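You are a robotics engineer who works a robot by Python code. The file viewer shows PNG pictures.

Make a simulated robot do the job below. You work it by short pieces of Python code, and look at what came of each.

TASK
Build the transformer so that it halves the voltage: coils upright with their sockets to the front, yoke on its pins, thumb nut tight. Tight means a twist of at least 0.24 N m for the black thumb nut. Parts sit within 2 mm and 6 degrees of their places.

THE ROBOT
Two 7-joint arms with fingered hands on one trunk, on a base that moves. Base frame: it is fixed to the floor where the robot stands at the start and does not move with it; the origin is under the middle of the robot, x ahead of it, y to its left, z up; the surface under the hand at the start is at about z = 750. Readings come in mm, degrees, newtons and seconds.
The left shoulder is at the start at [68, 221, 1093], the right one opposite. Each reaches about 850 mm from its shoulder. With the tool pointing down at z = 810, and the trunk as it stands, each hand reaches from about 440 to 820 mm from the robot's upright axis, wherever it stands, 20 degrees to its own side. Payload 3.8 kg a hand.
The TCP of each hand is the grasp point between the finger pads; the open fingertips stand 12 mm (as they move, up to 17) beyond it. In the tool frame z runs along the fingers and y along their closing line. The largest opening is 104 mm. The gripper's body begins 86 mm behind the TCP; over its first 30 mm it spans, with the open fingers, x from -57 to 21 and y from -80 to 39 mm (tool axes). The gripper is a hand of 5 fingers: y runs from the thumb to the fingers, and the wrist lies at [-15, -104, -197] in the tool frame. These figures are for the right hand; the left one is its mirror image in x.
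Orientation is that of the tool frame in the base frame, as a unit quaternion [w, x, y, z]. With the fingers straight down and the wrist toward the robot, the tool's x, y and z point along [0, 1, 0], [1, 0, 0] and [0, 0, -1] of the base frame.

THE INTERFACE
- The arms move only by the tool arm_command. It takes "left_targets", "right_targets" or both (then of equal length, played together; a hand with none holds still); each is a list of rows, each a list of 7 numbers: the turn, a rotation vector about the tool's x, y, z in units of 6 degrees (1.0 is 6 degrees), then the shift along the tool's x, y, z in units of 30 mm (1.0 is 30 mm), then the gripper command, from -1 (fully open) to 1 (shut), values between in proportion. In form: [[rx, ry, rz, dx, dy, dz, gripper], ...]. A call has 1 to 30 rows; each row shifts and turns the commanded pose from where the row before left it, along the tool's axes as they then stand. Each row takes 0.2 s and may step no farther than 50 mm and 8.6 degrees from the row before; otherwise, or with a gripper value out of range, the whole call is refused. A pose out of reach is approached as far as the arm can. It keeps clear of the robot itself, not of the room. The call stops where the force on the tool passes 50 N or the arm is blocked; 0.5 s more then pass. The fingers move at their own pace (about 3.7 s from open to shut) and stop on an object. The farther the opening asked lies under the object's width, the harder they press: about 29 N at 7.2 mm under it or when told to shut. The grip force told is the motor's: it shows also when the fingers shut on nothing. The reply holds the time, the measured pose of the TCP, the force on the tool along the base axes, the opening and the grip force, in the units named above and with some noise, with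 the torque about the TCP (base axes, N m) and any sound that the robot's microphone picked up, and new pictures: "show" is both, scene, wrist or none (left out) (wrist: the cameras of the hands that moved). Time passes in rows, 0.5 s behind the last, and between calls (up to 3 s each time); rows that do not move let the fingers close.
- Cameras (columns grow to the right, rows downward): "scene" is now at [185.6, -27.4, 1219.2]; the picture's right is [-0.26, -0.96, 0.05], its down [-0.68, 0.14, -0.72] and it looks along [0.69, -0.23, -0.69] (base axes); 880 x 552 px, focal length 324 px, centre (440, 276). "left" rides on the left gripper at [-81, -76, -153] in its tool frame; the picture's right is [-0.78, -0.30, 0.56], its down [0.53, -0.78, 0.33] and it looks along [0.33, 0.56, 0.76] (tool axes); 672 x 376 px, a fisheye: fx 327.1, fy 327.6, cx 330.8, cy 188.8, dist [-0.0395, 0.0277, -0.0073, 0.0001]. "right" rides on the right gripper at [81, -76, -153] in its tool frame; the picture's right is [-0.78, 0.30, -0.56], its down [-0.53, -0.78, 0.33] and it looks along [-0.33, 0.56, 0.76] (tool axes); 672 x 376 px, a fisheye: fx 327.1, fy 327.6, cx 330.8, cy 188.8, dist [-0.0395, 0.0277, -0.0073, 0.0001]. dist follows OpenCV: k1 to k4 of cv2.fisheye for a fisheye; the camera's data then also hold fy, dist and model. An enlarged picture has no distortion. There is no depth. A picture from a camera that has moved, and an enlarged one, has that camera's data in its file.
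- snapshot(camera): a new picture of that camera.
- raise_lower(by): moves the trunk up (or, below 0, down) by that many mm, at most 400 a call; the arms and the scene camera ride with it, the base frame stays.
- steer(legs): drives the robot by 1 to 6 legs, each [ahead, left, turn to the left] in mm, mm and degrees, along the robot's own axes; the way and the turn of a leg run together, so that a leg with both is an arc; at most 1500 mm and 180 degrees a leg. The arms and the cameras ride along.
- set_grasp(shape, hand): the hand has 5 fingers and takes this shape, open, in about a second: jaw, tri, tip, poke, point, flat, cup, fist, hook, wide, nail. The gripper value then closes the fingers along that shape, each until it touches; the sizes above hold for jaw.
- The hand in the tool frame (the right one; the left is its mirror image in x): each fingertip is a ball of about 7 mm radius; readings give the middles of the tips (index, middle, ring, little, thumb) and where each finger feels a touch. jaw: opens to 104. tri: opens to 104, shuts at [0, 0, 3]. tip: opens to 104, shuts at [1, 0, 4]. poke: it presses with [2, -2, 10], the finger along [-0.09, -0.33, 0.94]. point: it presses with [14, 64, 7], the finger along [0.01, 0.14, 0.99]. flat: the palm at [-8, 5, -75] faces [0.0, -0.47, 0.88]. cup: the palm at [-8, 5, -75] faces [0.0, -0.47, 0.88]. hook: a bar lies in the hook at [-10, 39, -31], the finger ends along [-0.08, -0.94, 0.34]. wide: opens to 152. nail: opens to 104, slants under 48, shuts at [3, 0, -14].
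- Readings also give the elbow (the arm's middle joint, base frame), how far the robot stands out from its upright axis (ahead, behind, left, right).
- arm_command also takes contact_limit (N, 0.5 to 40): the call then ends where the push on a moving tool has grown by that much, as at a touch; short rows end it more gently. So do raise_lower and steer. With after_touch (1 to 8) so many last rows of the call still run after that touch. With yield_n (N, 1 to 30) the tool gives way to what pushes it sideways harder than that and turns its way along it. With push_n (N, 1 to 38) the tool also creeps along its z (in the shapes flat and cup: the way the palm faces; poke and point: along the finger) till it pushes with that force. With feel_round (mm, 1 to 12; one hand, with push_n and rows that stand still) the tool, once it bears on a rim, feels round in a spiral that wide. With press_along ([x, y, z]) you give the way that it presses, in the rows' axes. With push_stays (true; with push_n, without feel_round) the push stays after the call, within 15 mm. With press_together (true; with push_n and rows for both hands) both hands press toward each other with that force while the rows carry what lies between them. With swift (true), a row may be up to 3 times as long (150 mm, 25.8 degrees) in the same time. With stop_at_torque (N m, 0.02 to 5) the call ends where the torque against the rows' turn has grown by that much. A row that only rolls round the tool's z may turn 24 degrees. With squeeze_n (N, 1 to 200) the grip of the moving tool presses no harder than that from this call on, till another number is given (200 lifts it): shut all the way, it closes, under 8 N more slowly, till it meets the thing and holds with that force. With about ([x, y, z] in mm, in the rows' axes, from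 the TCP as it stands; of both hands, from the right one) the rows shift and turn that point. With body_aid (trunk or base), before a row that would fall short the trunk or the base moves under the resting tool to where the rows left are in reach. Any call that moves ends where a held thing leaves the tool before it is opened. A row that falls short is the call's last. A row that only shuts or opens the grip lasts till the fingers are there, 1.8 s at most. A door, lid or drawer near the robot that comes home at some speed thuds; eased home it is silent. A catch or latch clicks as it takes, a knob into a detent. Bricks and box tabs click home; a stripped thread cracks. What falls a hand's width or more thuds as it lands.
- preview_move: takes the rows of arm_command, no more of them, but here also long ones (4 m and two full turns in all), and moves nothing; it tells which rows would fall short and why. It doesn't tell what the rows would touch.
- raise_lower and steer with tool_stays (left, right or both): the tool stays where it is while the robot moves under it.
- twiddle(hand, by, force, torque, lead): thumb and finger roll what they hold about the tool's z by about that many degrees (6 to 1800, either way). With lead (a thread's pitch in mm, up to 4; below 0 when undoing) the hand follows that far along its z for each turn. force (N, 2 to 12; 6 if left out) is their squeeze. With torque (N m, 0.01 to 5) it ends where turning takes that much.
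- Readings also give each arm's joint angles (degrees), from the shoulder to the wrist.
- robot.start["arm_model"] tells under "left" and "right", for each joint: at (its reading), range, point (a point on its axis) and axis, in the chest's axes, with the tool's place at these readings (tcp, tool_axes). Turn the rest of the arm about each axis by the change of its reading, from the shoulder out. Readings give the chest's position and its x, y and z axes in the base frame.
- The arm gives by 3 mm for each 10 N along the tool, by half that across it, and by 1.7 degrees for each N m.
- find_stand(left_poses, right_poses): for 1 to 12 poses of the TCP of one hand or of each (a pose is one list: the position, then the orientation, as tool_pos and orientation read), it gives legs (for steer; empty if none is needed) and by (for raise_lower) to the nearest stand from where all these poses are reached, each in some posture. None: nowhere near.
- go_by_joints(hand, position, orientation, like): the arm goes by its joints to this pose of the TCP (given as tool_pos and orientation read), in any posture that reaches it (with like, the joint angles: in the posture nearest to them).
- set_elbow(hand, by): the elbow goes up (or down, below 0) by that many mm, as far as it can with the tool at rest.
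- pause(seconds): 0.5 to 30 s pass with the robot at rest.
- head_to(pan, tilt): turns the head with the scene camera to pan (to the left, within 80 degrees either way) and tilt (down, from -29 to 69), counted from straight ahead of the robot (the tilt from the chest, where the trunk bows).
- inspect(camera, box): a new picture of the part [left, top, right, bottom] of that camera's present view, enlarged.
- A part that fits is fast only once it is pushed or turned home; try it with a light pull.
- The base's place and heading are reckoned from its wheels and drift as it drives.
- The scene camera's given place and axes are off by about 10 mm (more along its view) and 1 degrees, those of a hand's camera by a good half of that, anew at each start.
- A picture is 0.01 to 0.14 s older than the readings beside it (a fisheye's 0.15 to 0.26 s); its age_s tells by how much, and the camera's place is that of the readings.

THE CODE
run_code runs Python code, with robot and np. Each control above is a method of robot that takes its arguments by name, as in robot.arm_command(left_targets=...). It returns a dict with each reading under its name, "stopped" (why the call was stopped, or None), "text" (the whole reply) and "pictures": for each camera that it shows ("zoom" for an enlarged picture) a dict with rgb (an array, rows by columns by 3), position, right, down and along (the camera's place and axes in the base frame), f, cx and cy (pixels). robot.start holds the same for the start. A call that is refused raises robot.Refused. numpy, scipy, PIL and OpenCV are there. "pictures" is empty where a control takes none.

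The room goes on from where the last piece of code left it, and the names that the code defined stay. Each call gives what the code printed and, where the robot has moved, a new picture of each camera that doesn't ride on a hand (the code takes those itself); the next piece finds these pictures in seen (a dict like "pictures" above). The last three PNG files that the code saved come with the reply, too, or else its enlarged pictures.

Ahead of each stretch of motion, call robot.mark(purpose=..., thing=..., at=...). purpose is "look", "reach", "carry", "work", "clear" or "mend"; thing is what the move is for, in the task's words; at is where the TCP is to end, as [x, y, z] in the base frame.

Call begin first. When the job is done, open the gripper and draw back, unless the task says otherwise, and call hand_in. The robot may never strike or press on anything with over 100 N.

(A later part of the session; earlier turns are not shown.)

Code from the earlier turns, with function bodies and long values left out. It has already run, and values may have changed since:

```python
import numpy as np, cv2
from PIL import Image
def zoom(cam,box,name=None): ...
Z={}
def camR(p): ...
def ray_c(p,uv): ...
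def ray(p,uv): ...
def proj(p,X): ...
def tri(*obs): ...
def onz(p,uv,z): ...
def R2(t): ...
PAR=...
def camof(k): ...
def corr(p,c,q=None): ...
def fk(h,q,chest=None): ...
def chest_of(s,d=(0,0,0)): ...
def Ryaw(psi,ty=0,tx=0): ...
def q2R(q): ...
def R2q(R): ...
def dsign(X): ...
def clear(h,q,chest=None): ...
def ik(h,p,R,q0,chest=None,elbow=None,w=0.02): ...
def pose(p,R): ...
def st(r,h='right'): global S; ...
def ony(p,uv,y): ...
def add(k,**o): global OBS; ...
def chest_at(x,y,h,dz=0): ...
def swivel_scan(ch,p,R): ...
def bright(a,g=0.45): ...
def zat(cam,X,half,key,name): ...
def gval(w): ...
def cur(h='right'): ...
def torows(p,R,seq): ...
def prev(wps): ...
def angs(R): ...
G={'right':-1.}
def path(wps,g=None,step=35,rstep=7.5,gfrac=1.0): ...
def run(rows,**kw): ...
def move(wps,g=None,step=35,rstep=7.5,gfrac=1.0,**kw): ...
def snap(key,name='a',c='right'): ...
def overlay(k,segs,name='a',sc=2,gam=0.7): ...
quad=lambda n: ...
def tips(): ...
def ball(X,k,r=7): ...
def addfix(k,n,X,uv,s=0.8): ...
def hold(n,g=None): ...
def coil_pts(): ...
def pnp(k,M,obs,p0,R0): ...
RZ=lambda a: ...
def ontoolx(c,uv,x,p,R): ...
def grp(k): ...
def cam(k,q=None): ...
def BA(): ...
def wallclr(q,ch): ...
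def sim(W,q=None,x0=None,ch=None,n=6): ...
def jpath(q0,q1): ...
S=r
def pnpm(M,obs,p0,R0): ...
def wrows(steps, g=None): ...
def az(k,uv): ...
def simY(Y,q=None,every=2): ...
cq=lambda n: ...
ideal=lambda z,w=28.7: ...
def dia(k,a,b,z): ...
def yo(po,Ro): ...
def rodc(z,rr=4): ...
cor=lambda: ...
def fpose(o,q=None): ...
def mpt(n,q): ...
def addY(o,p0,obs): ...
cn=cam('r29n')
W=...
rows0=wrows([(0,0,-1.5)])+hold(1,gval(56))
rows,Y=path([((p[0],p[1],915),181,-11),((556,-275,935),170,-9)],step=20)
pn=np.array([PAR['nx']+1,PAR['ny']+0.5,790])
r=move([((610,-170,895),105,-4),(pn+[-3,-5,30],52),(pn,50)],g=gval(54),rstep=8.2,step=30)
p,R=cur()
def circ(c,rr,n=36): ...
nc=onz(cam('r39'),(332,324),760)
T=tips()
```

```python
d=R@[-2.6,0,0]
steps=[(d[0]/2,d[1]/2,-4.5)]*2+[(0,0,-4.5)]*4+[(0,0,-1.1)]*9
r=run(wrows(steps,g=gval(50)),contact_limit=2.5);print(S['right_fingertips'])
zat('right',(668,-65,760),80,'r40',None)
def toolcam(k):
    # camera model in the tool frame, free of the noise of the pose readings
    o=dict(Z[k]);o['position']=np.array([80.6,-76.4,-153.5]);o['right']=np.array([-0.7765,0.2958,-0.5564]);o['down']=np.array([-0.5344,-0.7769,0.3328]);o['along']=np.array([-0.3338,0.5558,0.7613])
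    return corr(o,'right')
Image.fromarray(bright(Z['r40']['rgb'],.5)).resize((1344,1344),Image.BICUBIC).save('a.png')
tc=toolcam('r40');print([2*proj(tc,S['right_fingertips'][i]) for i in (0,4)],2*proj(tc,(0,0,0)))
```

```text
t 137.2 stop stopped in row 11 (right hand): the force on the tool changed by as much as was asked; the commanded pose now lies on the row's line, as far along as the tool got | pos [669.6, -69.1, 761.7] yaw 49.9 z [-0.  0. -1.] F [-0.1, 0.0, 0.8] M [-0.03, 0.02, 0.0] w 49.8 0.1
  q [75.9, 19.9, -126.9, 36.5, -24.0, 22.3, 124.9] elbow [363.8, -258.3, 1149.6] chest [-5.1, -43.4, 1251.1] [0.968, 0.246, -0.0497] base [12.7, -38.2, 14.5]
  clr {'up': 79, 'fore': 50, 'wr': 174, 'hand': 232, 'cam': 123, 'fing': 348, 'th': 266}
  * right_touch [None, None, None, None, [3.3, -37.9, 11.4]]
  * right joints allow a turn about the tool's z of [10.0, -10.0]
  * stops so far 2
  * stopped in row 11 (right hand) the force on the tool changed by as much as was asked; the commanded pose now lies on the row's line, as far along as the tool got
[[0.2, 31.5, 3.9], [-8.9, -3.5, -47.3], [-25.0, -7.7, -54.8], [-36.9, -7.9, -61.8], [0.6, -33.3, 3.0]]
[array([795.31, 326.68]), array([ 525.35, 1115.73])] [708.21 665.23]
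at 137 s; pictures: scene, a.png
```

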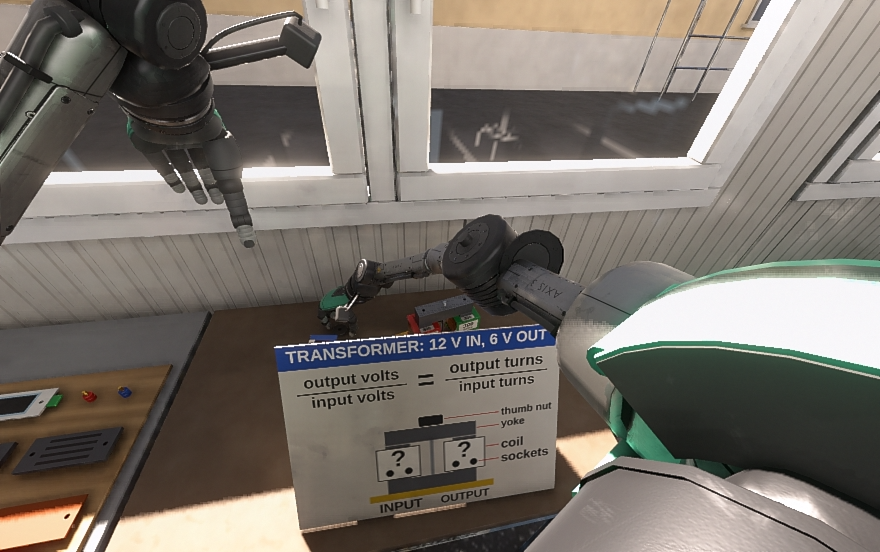

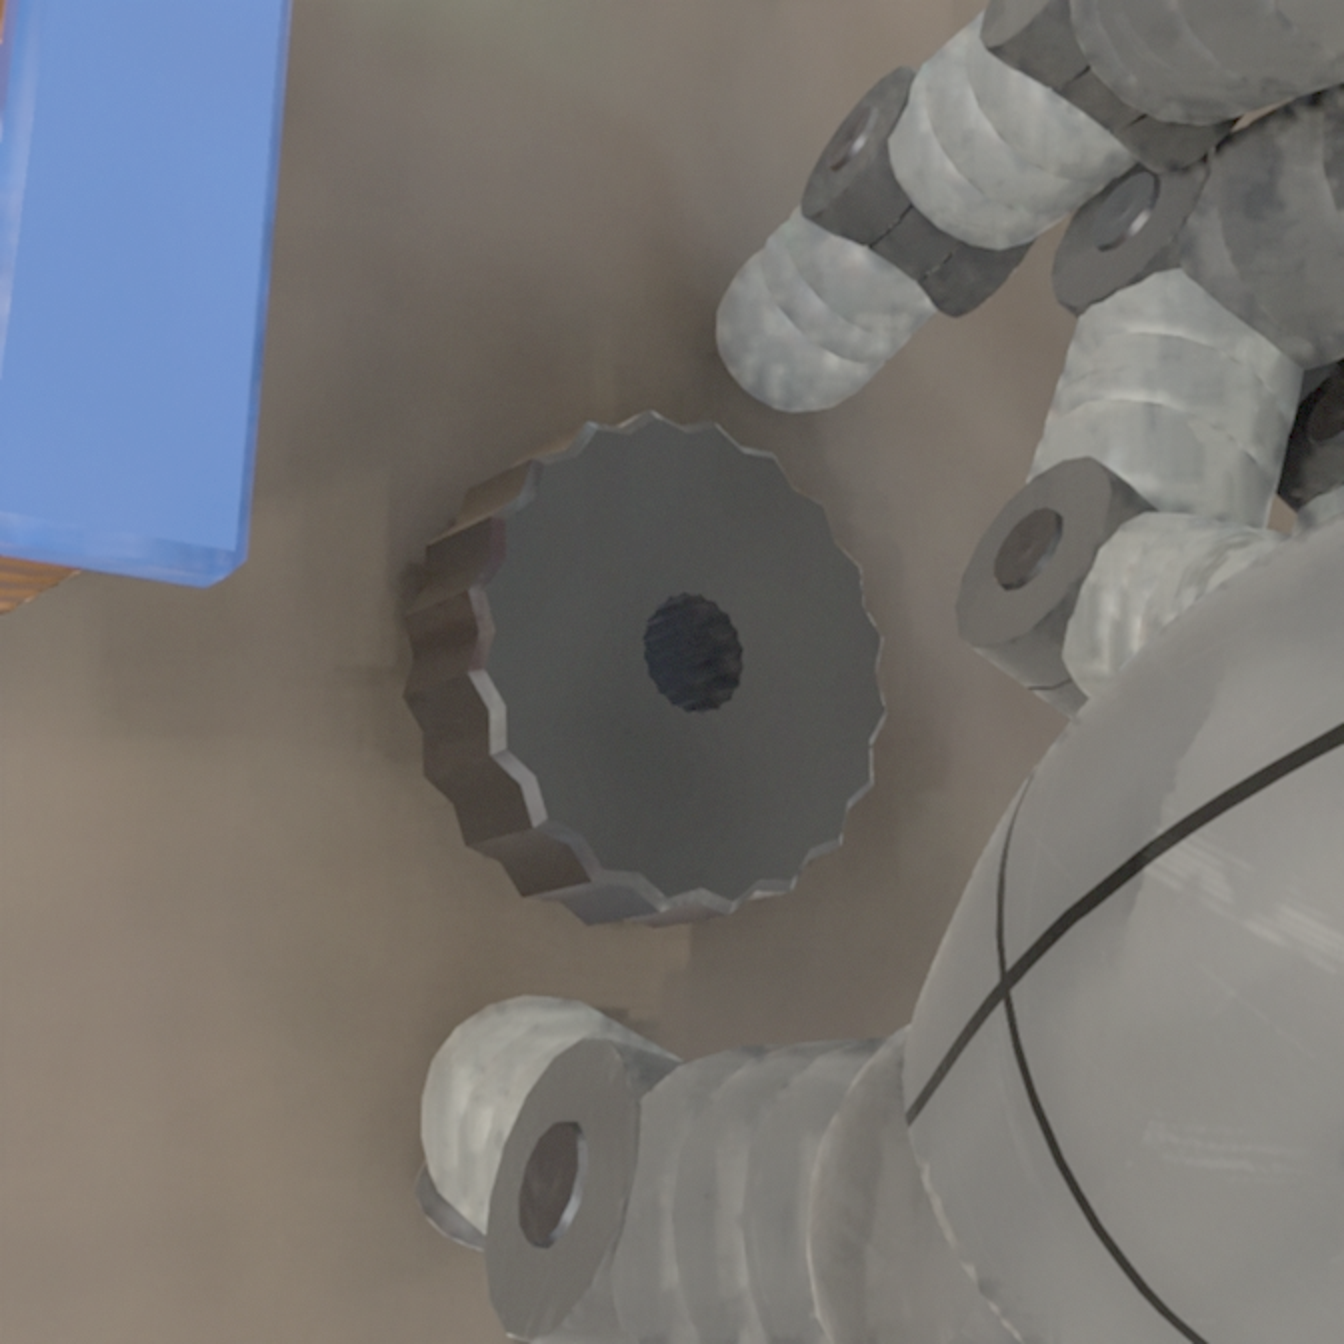

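```python
def tz(k,uv,z):
    o,d=ray(toolcam(k),uv);return o+d*(z-o[2])/d[2]
print([tz('r40',(346.5,326.5),z) for z in (-0.6,1.4)])
r=run([[0,0,0,0.5/30,1.2/30,0,gval(42)]]+hold(3,1.0),squeeze_n=6,push_n=3);print(S['right_fingertips'])
t=r.get('right_touch')
if t and t[0] is not None and t[4] is not None and r['right_gripper_width']>28:
    robot.mark(purpose='carry',thing='thumb nut onto the rod',at=[550,-288,906])
    r=run(wrows([(0,0,2),(0,0,4),(0,0,4),(0,0,2)]));print(S['right_fingertips'])
Z['r41']=zoom('right',[245,165,405,325]);Image.fromarray(bright(Z['r41']['rgb'],.5)).resize((1344,1344),Image.BICUBIC).save('a.png')
```

```text
[array([ 1.82, -0.1 , -0.6 ]), array([0.76, 0.89, 1.4 ])]
t 138.8 stop None | pos [669.7, -66.3, 761.5] yaw 49.8 z [-0.  0. -1.] F [-0.1, -0.3, 2.6] M [0.01, 0.02, 0.0] w 34.3 6.3
  q [75.6, 19.5, -126.8, 36.0, -23.9, 22.3, 124.9] elbow [360.9, -253.9, 1148.6] chest [-5.5, -43.4, 1251.1] [0.968, 0.2459, -0.0494] base [12.7, -38.2, 14.5]
  clr {'up': 78, 'fore': 48, 'wr': 173, 'hand': 232, 'cam': 122, 'fing': 348, 'th': 266}
  * left_mean force [0.15, -0.21, 0.1]
  * right_mean force [-0.2, 0.24, 3.23]
  * right_touch [[1.6, 18.8, 5.2], None, None, None, [1.8, -19.8, 6.1]]
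  * right joints allow a turn about the tool's z of [10.0, -10.0]
  * stops so far 2
[[1.3, 23.2, 3.0], [-9.1, -3.8, -57.7], [-25.2, -6.1, -64.9], [-36.7, -5.9, -70.2], [1.1, -23.2, 1.5]]
t 139.9 stop None | pos [669.7, -65.7, 771.1] yaw 49.9 z [-0.  0. -1.] F [-0.5, 0.6, -1.4] M [-0.01, 0.02, 0.0] w 33.8 6.1
  q [78.2, 20.9, -128.7, 40.0, -24.6, 21.1, 127.1] elbow [370.1, -259.7, 1157.5] chest [-4.9, -43.5, 1251.1] [0.968, 0.246, -0.0499] base [12.7, -38.2, 14.5]
  clr {'up': 89, 'fore': 59, 'wr': 171, 'hand': 227, 'cam': 118, 'fing': 343, 'th': 261}
  * right_touch [[1.5, 18.2, 3.1], None, None, None, [0.8, -16.9, 2.4]]
  * right joints allow a turn about the tool's z of [10.0, -10.0]
  * stops so far 2
[[1.3, 23.2, 3.0], [-8.7, -1.4, -57.3], [-24.5, -3.8, -65.1], [-36.7, -5.9, -70.2], [0.3, -23.6, 2.4]]
at 140 s; pictures: scene, a.png
```

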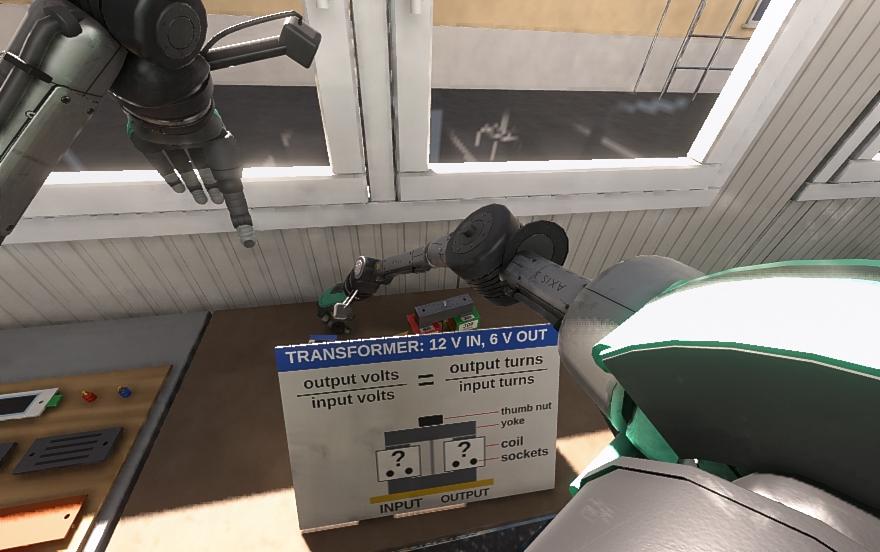

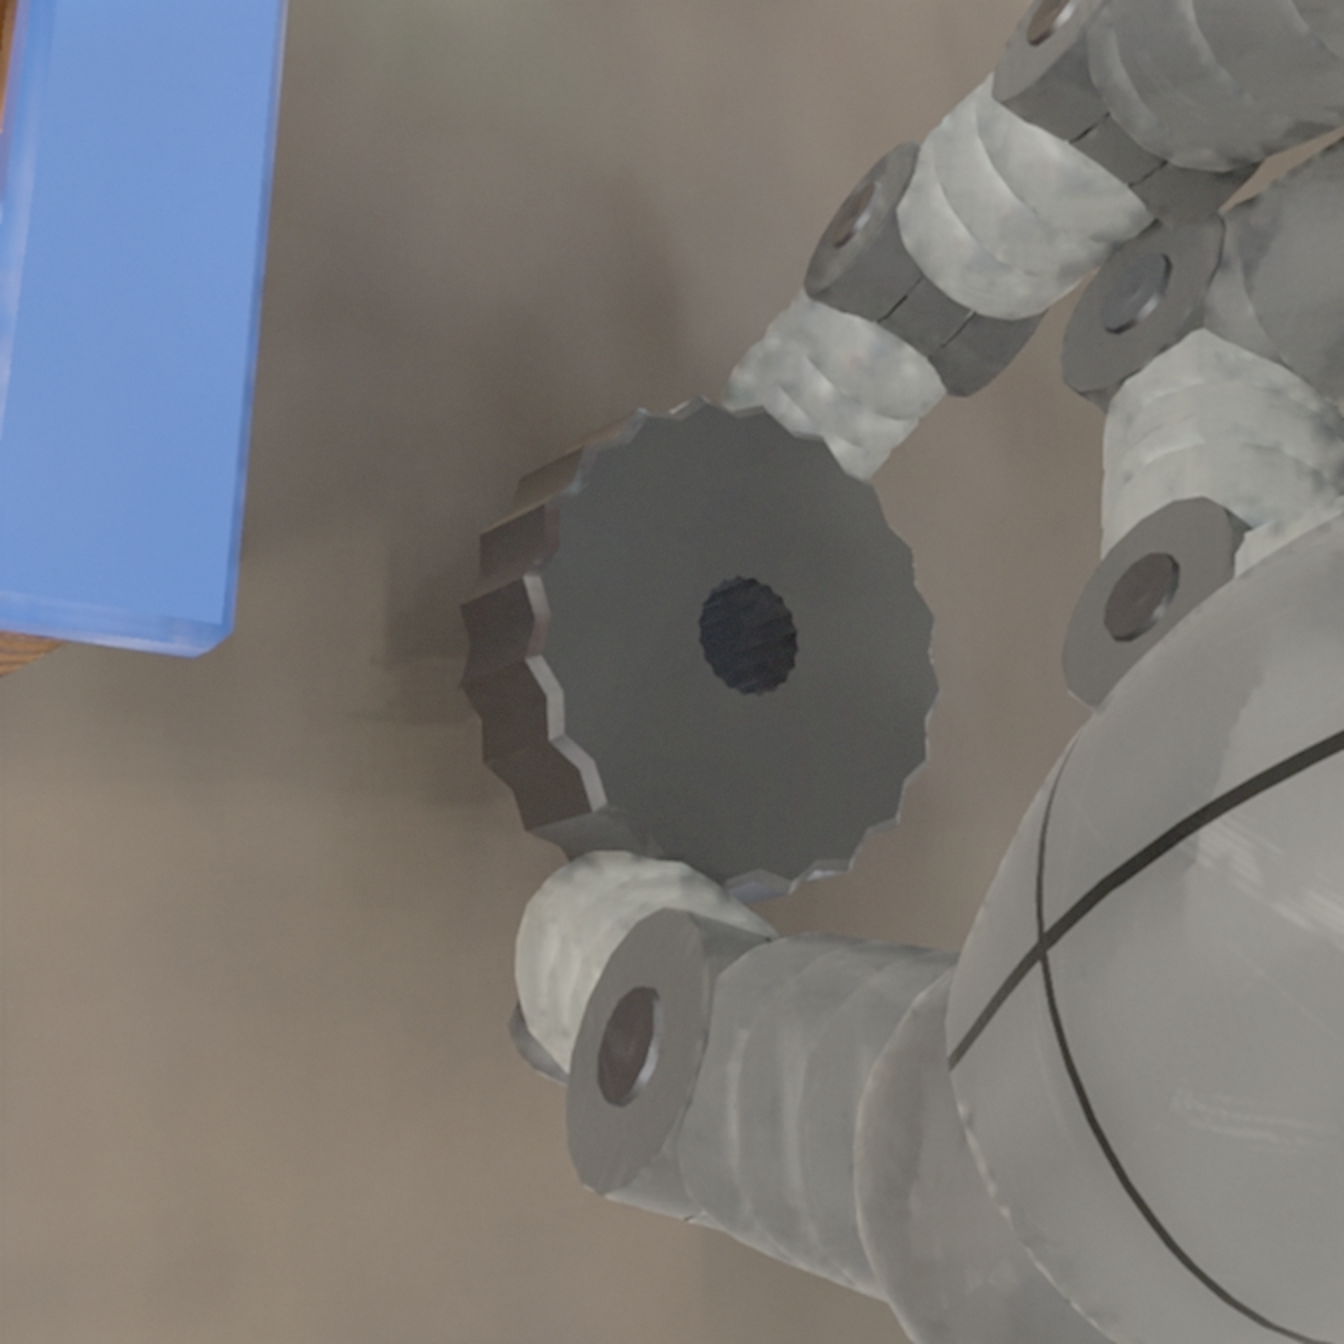

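```python
print([tz('r41',(374,318),z) for z in (-1.5,0,1.4)])
nt=tz('r41',(374,318),0.0);tg=np.array([PAR['cx'],PAR['cy'],PAR['zr']+11+7])-Ryaw(181)@nt;print(tg)
W=[((667,-70,825),53),((615,-175,912),98),((566,-262,932),158),(tg+[1,2,8],179),(tg,181)]
rows,Y=path(W,step=22,rstep=7);simY(Y,every=4);pv=robot.preview_move(right_targets=rows[:30])['text'];print(len(rows),pv)
if pv.startswith('every'):
    r=run(rows);print(S['right_fingertips'])
    Z['r42']=zoom('right',[190,150,416,376]);Image.fromarray(bright(Z['r42']['rgb'],.55)).resize((1344,1344),Image.BICUBIC).save('a.png')
    zat('scene',(549,-288,895),30,'s42','b');zat('left',(549,-280,895),36,'l42','c')
```

```text
[array([ 1.24,  1.33, -1.5 ]), array([0.43, 2.09, 0.  ]), array([-0.32,  2.8 ,  1.4 ])]
[ 551.87 -287.07  916.2 ]
[670. -66. 780.  50.   0.  -0.] [  80.   21. -130.   42.  -25.   21.  128.] dq 2 e 0.0 elb [ 369. -265. 1168.] 66 fore 121
[659. -86. 855.  60.   0.   0.] [  92.   32. -131.   58.  -28.   27.  123.] dq 5 e 0.0 elb [ 373. -314. 1227.] 99 cam 111
[ 628. -149.  900.   86.    0.    0.] [  94.   42. -124.   59.  -29.   50.   97.] dq 7 e 0.0 elb [ 358. -362. 1239.] 127 cam 83
[ 601. -200.  920.  113.    0.    0.] [  94.   42. -121.   51.  -30.   74.   73.] dq 6 e 0.0 elb [ 358. -363. 1237.] 160 fore 56
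[ 579. -239.  930.  140.    0.    0.] [  94.   39. -122.   45.  -36.   91.   50.] dq 6 e 0.0 elb [ 363. -350. 1236.] 143 hand 42
[ 560. -272.  931.  167.    0.    0.] [  96.   39. -126.   48.  -46.  100.   28.] dq 5 e 0.0 elb [ 364. -347. 1244.] 122 hand 48
[ 552. -287.  916.  181.    0.    0.] [  96.   39. -128.   51.  -52.  100.   17.] dq 2 e 0.0 elb [ 364. -348. 1244.] 114 hand 59
24 every row is in reach
right fingertips at the last pose, as now bent (base frame): [[529.0, -289.0, 914.0], [554.0, -279.0, 976.0], [556.0, -263.0, 982.0], [557.0, -251.0, 987.0], [575.0, -288.0, 915.0]]
t 145.2 stop None | pos [549.4, -288.4, 916.3] yaw -178.6 z [ 0. -0. -1.] F [0.6, 0.3, 0.2] M [0.01, -0.02, -0.01] w 31.8 6.2
  q [94.4, 40.3, -123.3, 52.3, -56.1, 100.9, 18.5] elbow [361.0, -355.0, 1239.2] chest [-4.9, -43.6, 1251.2] [0.968, 0.246, -0.0498] base [12.7, -38.2, 14.5]
  clr {'up': 169, 'fore': 161, 'wr': 179, 'hand': 113, 'cam': 247, 'fing': 126, 'th': 207}
  * right_touch [[-0.2, 18.2, 3.7], None, None, None, [-0.3, -17.5, 3.9]]
  * right joints allow a turn about the tool's z of [140.0, -200.0]
  * stops so far 2
[[-0.1, 23.4, 5.0], [-8.7, -1.4, -57.3], [-24.5, -3.8, -65.1], [-36.7, -5.9, -70.2], [1.8, -22.5, 2.7]]
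at 145 s; pictures: scene, a.png, b.png, c.png
```

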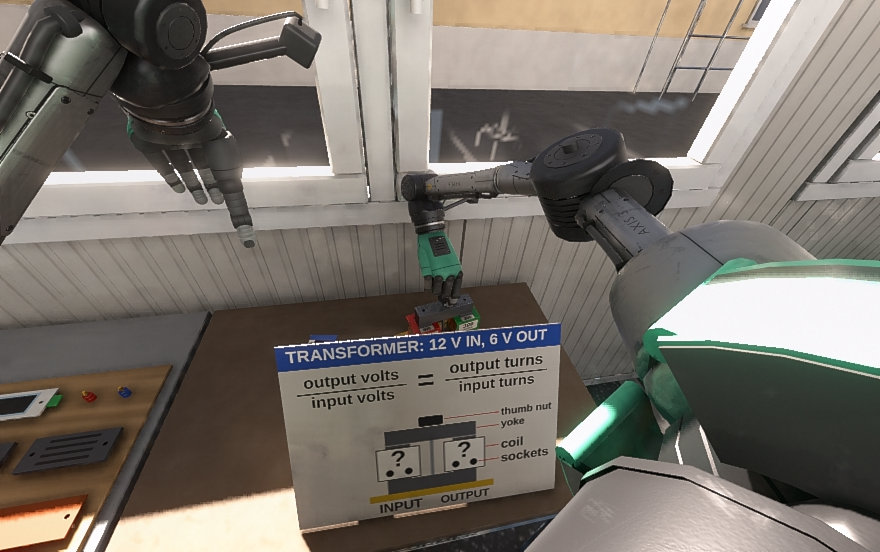

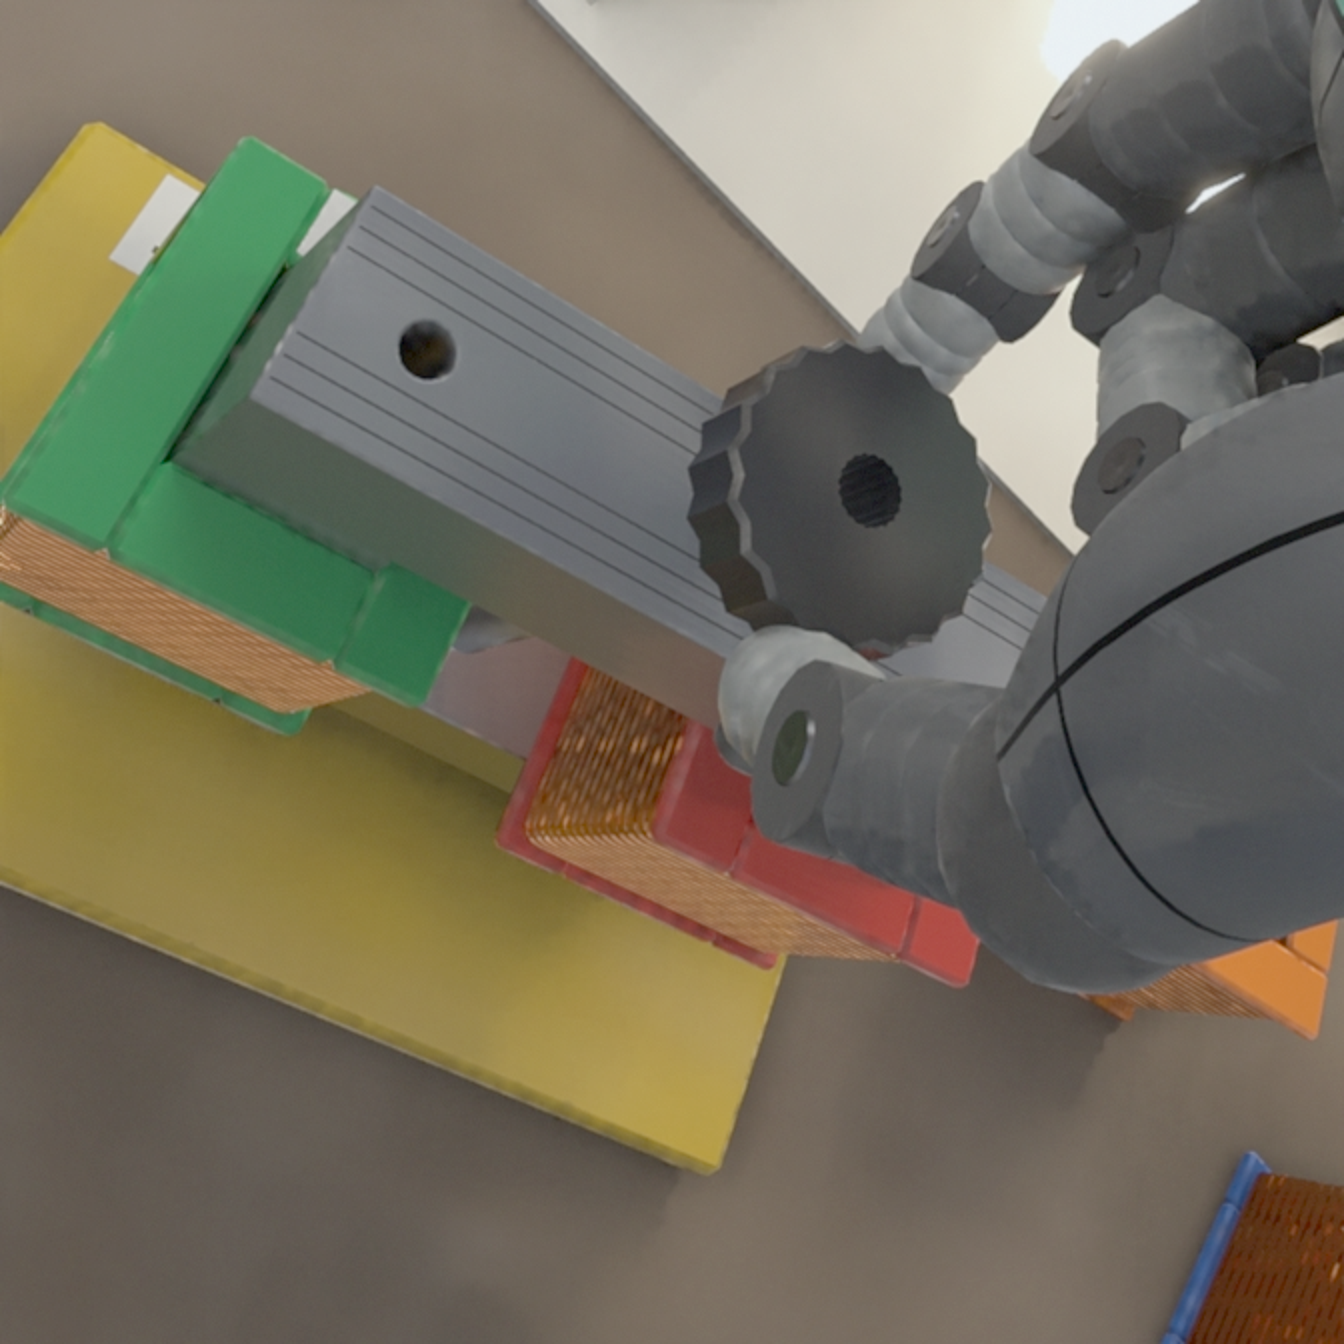

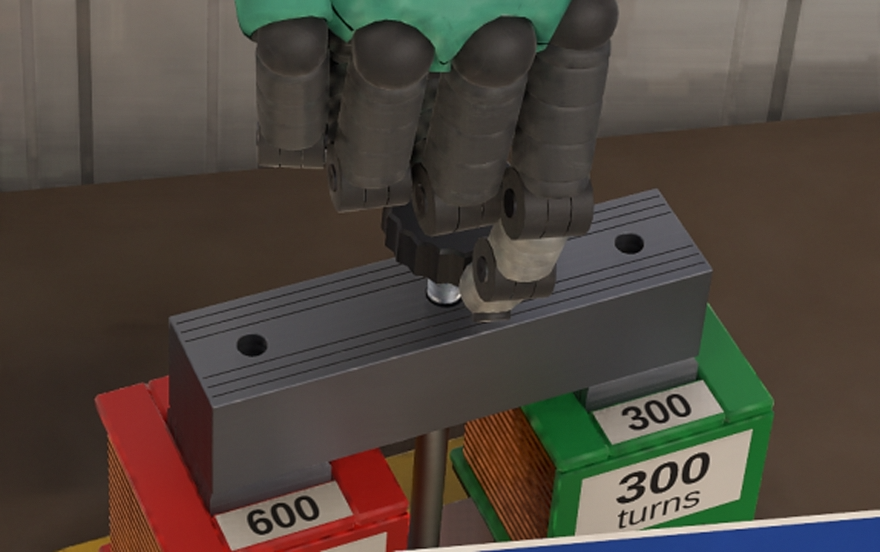

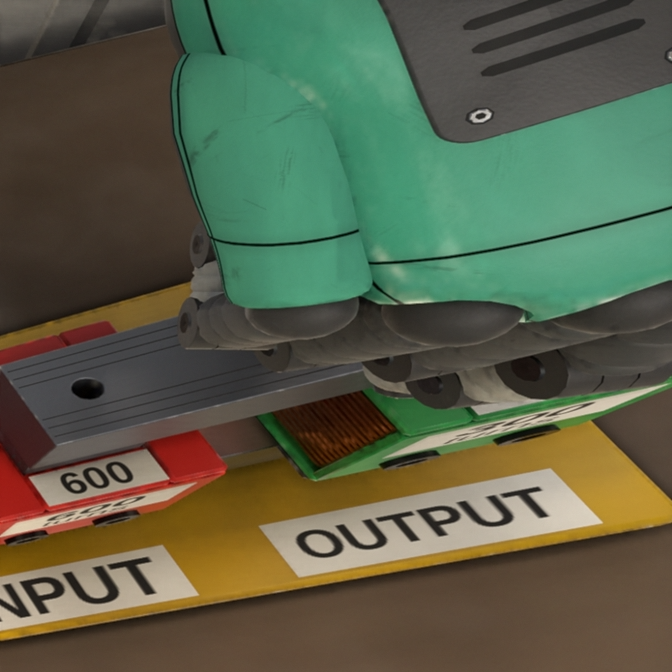

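```python
add('r42',plateFR=(47,60),plateBL=(358,584))
addY('Y38',[0]*6,dict(r42=dict(h2=(214,174.5),tFL=(187.5,91.5),tFR=(125,198.5)),s42=dict(h1=(251,345),h2=(629,243),tBR=(169,318),tBL=(213,406),bBL=(210,499),tFL=(712,269),tFR=(658,188),bFL=(697,361))))
BA()
c=cam('r42');print('in tool',[tz('r42',(435,245.5),z) for z in (-2,0)])
for z in (915,917,919): print(onz(c,(435,245.5),z)-mpt('rod',PAR))
nc=onz(c,(435,245.5),917.5)
zat('scene',(549,-288,905),15,'s42z',None);Z['r42z']=zoom('right',[265,185,385,305])
for k,n in [('r42z','a'),('s42z','b')]: overlay(k,[circ(nc,17.5),circ(nc,4.2),circ(nc-[0,0,10],18),rodc(889.5),rodc(898,3.2)],n,gam=.5)
```

```text
rms 1.0807583405299184
cx=549.8(0.5)  cy=-287.5(0.4)  cth=0.8(0.1)  hs=48.0(0.1)  lw=14.3(0.1)  zt=859.1(1.1)  zp=865.0(1.1)  zr=898.2(1.1)  zpad=793.2(1.2)  pw=27.4(0.1)  zpl=761.7(1.2)  pb=99.3(0.3)  pf=59.3(0.2)  pk=58.6(0.3)  rx=602.3(0.6)  ry=-510.3(0.6)  rth=-11.6(0.2)  cw=28.7(0.1)  zc=807.9(1.2)  gx=447.1(0.5)  gy=-473.2(0.6)  gth=-18.0(0.2)  ch=15.3(0.1)  yx=635.9(0.8)  yy=-126.5(0.6)  yth=-4.9(0.2)  yl=62.7(0.2)  yw=14.7(0.1)  zy=778.4(1.2)  nx=667.5(1.4)  ny=-66.1(0.9)  zn=762.4(2.1)  zs=1015.0(1.6)  ztab=749.9(1.4)  right0=-1.6(0.8)  right1=-0.8(0.6)  right2=5.3(0.8)  right3=-0.5(0.1)  right4=-0.1(0.1)  right5=-0.3(0.1)  yh=30.5(0.2)  Y33x=550.0(0.6)  Y33y=-286.5(0.5)  Y33z=933.1(1.1)  Y33a=92.0(0.3)  Y33b=0.1(0.3)  Y33c=1.1(0.5)  Y35x=549.5(0.5)  Y35y=-286.3(0.5)  Y35z=921.0(1.1)  Y35a=90.9(0.3)  Y35b=0.3(0.3)  Y35c=1.4(0.5)  Y38x=549.9(0.6)  Y38y=-287.5(0.6)  Y38z=889.9(1.4)  Y38a=91.2(0.2)  Y38b=-0.1(0.2)  Y38c=0.8(0.6)
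('r_red', 'red_FL', (380, 163)) 3.7
('r9_grn', 'grn_BR', (163, 381)) 3.9
('scene', np.float64(120.0), np.float64(-69.9), np.float64(1379.2)) [-0.01  0.08  0.4   0.02 -0.01 -0.07]
('right', np.float64(629.4), np.float64(-366.6), np.float64(1070.0)) [-0.07 -1.22 -1.4  -0.21  0.28 -0.04]
('scene', np.float64(120.0), np.float64(-70.1), np.float64(1379.2)) [ 0.02 -0.06  0.69  0.03  0.01  0.05]
in tool [array([ 1.46,  1.04, -2.  ]), array([0.39, 2.05, 0.  ])]
[-1.76  0.29 16.84]
[-0.73 -0.77 18.84]
[ 0.3  -1.83 20.84]
at 145 s; pictures: a.png, b.png
```

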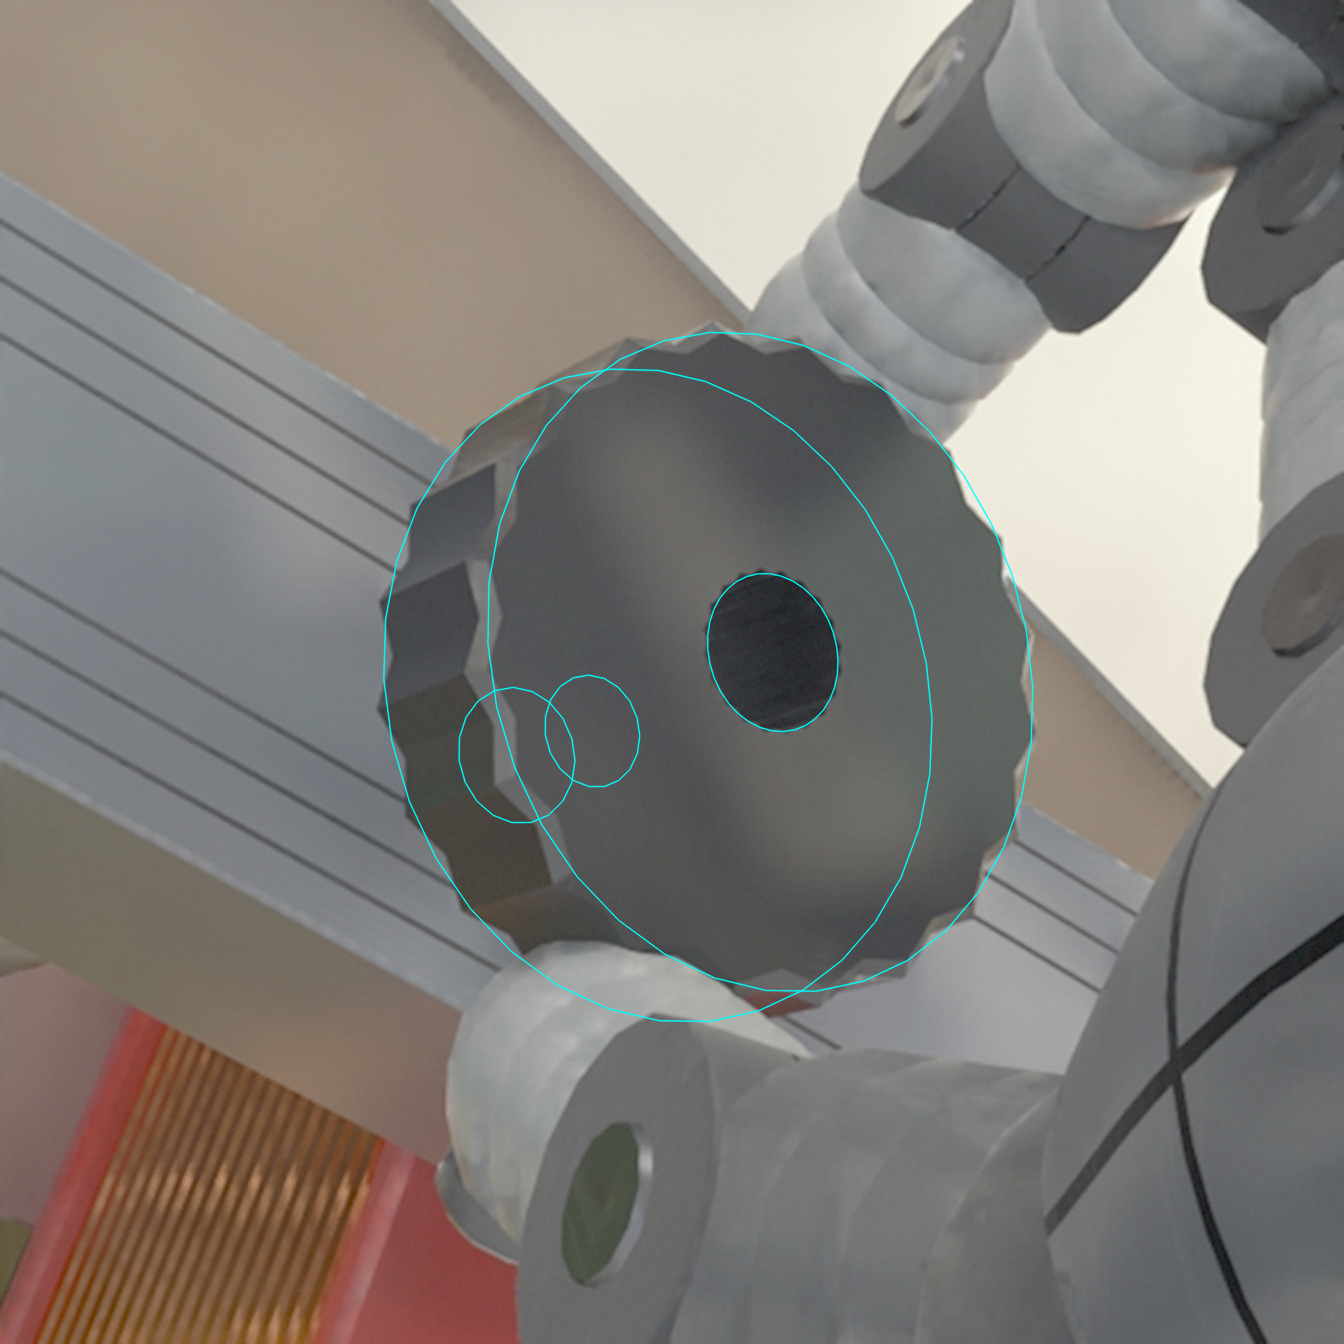

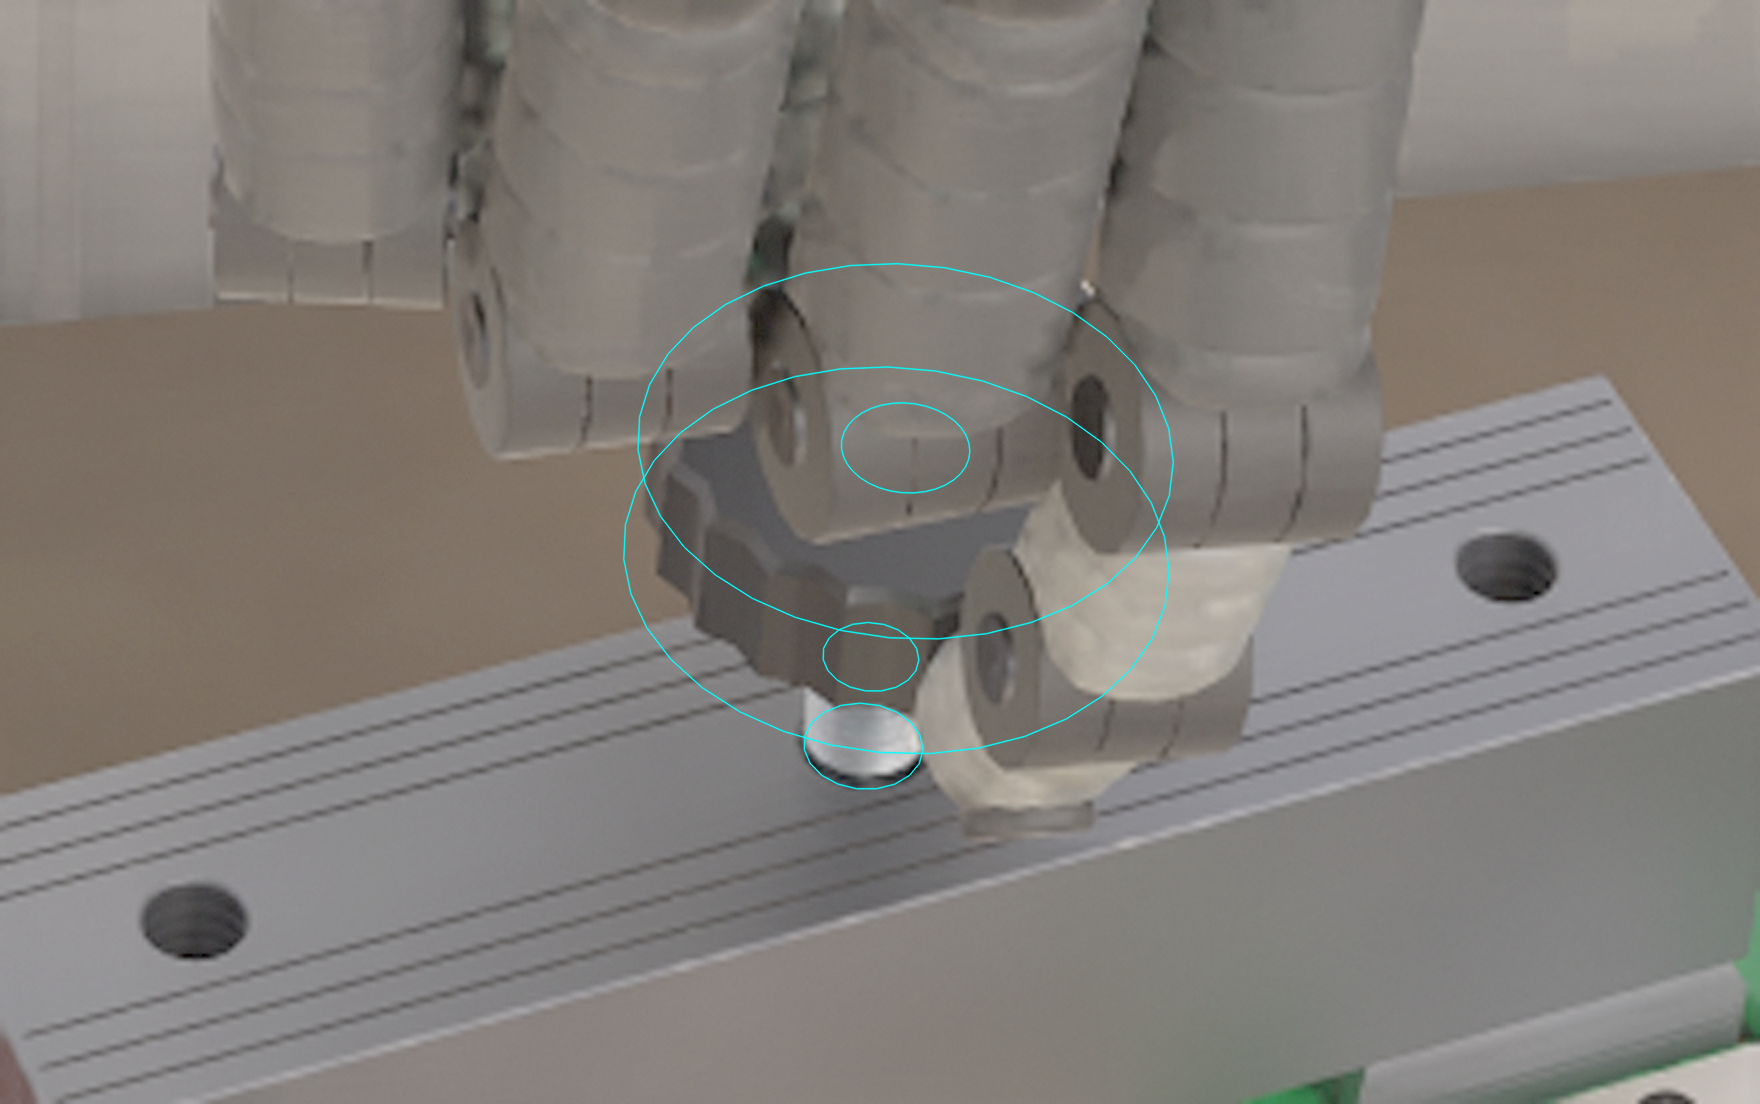

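```python
steps=[(-0.15,0.65,-2.8)]*3+[(0,0,-0.8)]*12
r=run(wrows(steps),contact_limit=2.0);print(S['right_fingertips'])
Z['r43']=zoom('right',[190,150,416,376]);Image.fromarray(bright(Z['r43']['rgb'],.55)).resize((1344,1344),Image.BICUBIC).save('a.png')
zat('scene',(549,-288,900),15,'s43z',None)
rc=mpt('rod',PAR);overlay('s43z',[circ(rc+[0,0,7.5],17.5),circ(rc-[0,0,2.5],18)],'b',gam=.5)
```

```text
t 146.5 stop stopped in row 4 (right hand): the force on the tool changed by as much as was asked; the commanded pose now lies on the row's line, as far along as the tool got | pos [550.7, -286.4, 910.7] yaw -178.9 z [ 0. -0. -1.] F [-1.0, 0.5, -3.9] M [0.0, -0.01, 0.0] w 30.2 5.9
  q [93.4, 39.8, -123.0, 51.4, -56.0, 100.4, 18.2] elbow [362.8, -352.0, 1235.4] chest [-4.8, -43.6, 1251.1] [0.968, 0.2459, -0.0499] base [12.7, -38.2, 14.5]
  clr {'up': 164, 'fore': 157, 'wr': 178, 'hand': 114, 'cam': 245, 'fing': 129, 'th': 208}
  * right_touch [[0.7, 17.9, 4.3], None, None, None, [-1.0, -15.8, 2.9]]
  * right joints allow a turn about the tool's z of [130.0, -200.0]
  * stops so far 2
  * stopped in row 4 (right hand) the force on the tool changed by as much as was asked; the commanded pose now lies on the row's line, as far along as the tool got
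[[-0.1, 23.4, 5.0], [-8.7, -1.4, -57.3], [-24.5, -3.8, -65.1], [-36.7, -5.9, -70.2], [-1.4, -22.3, 2.8]]
at 147 s; pictures: scene, a.png, b.png
```

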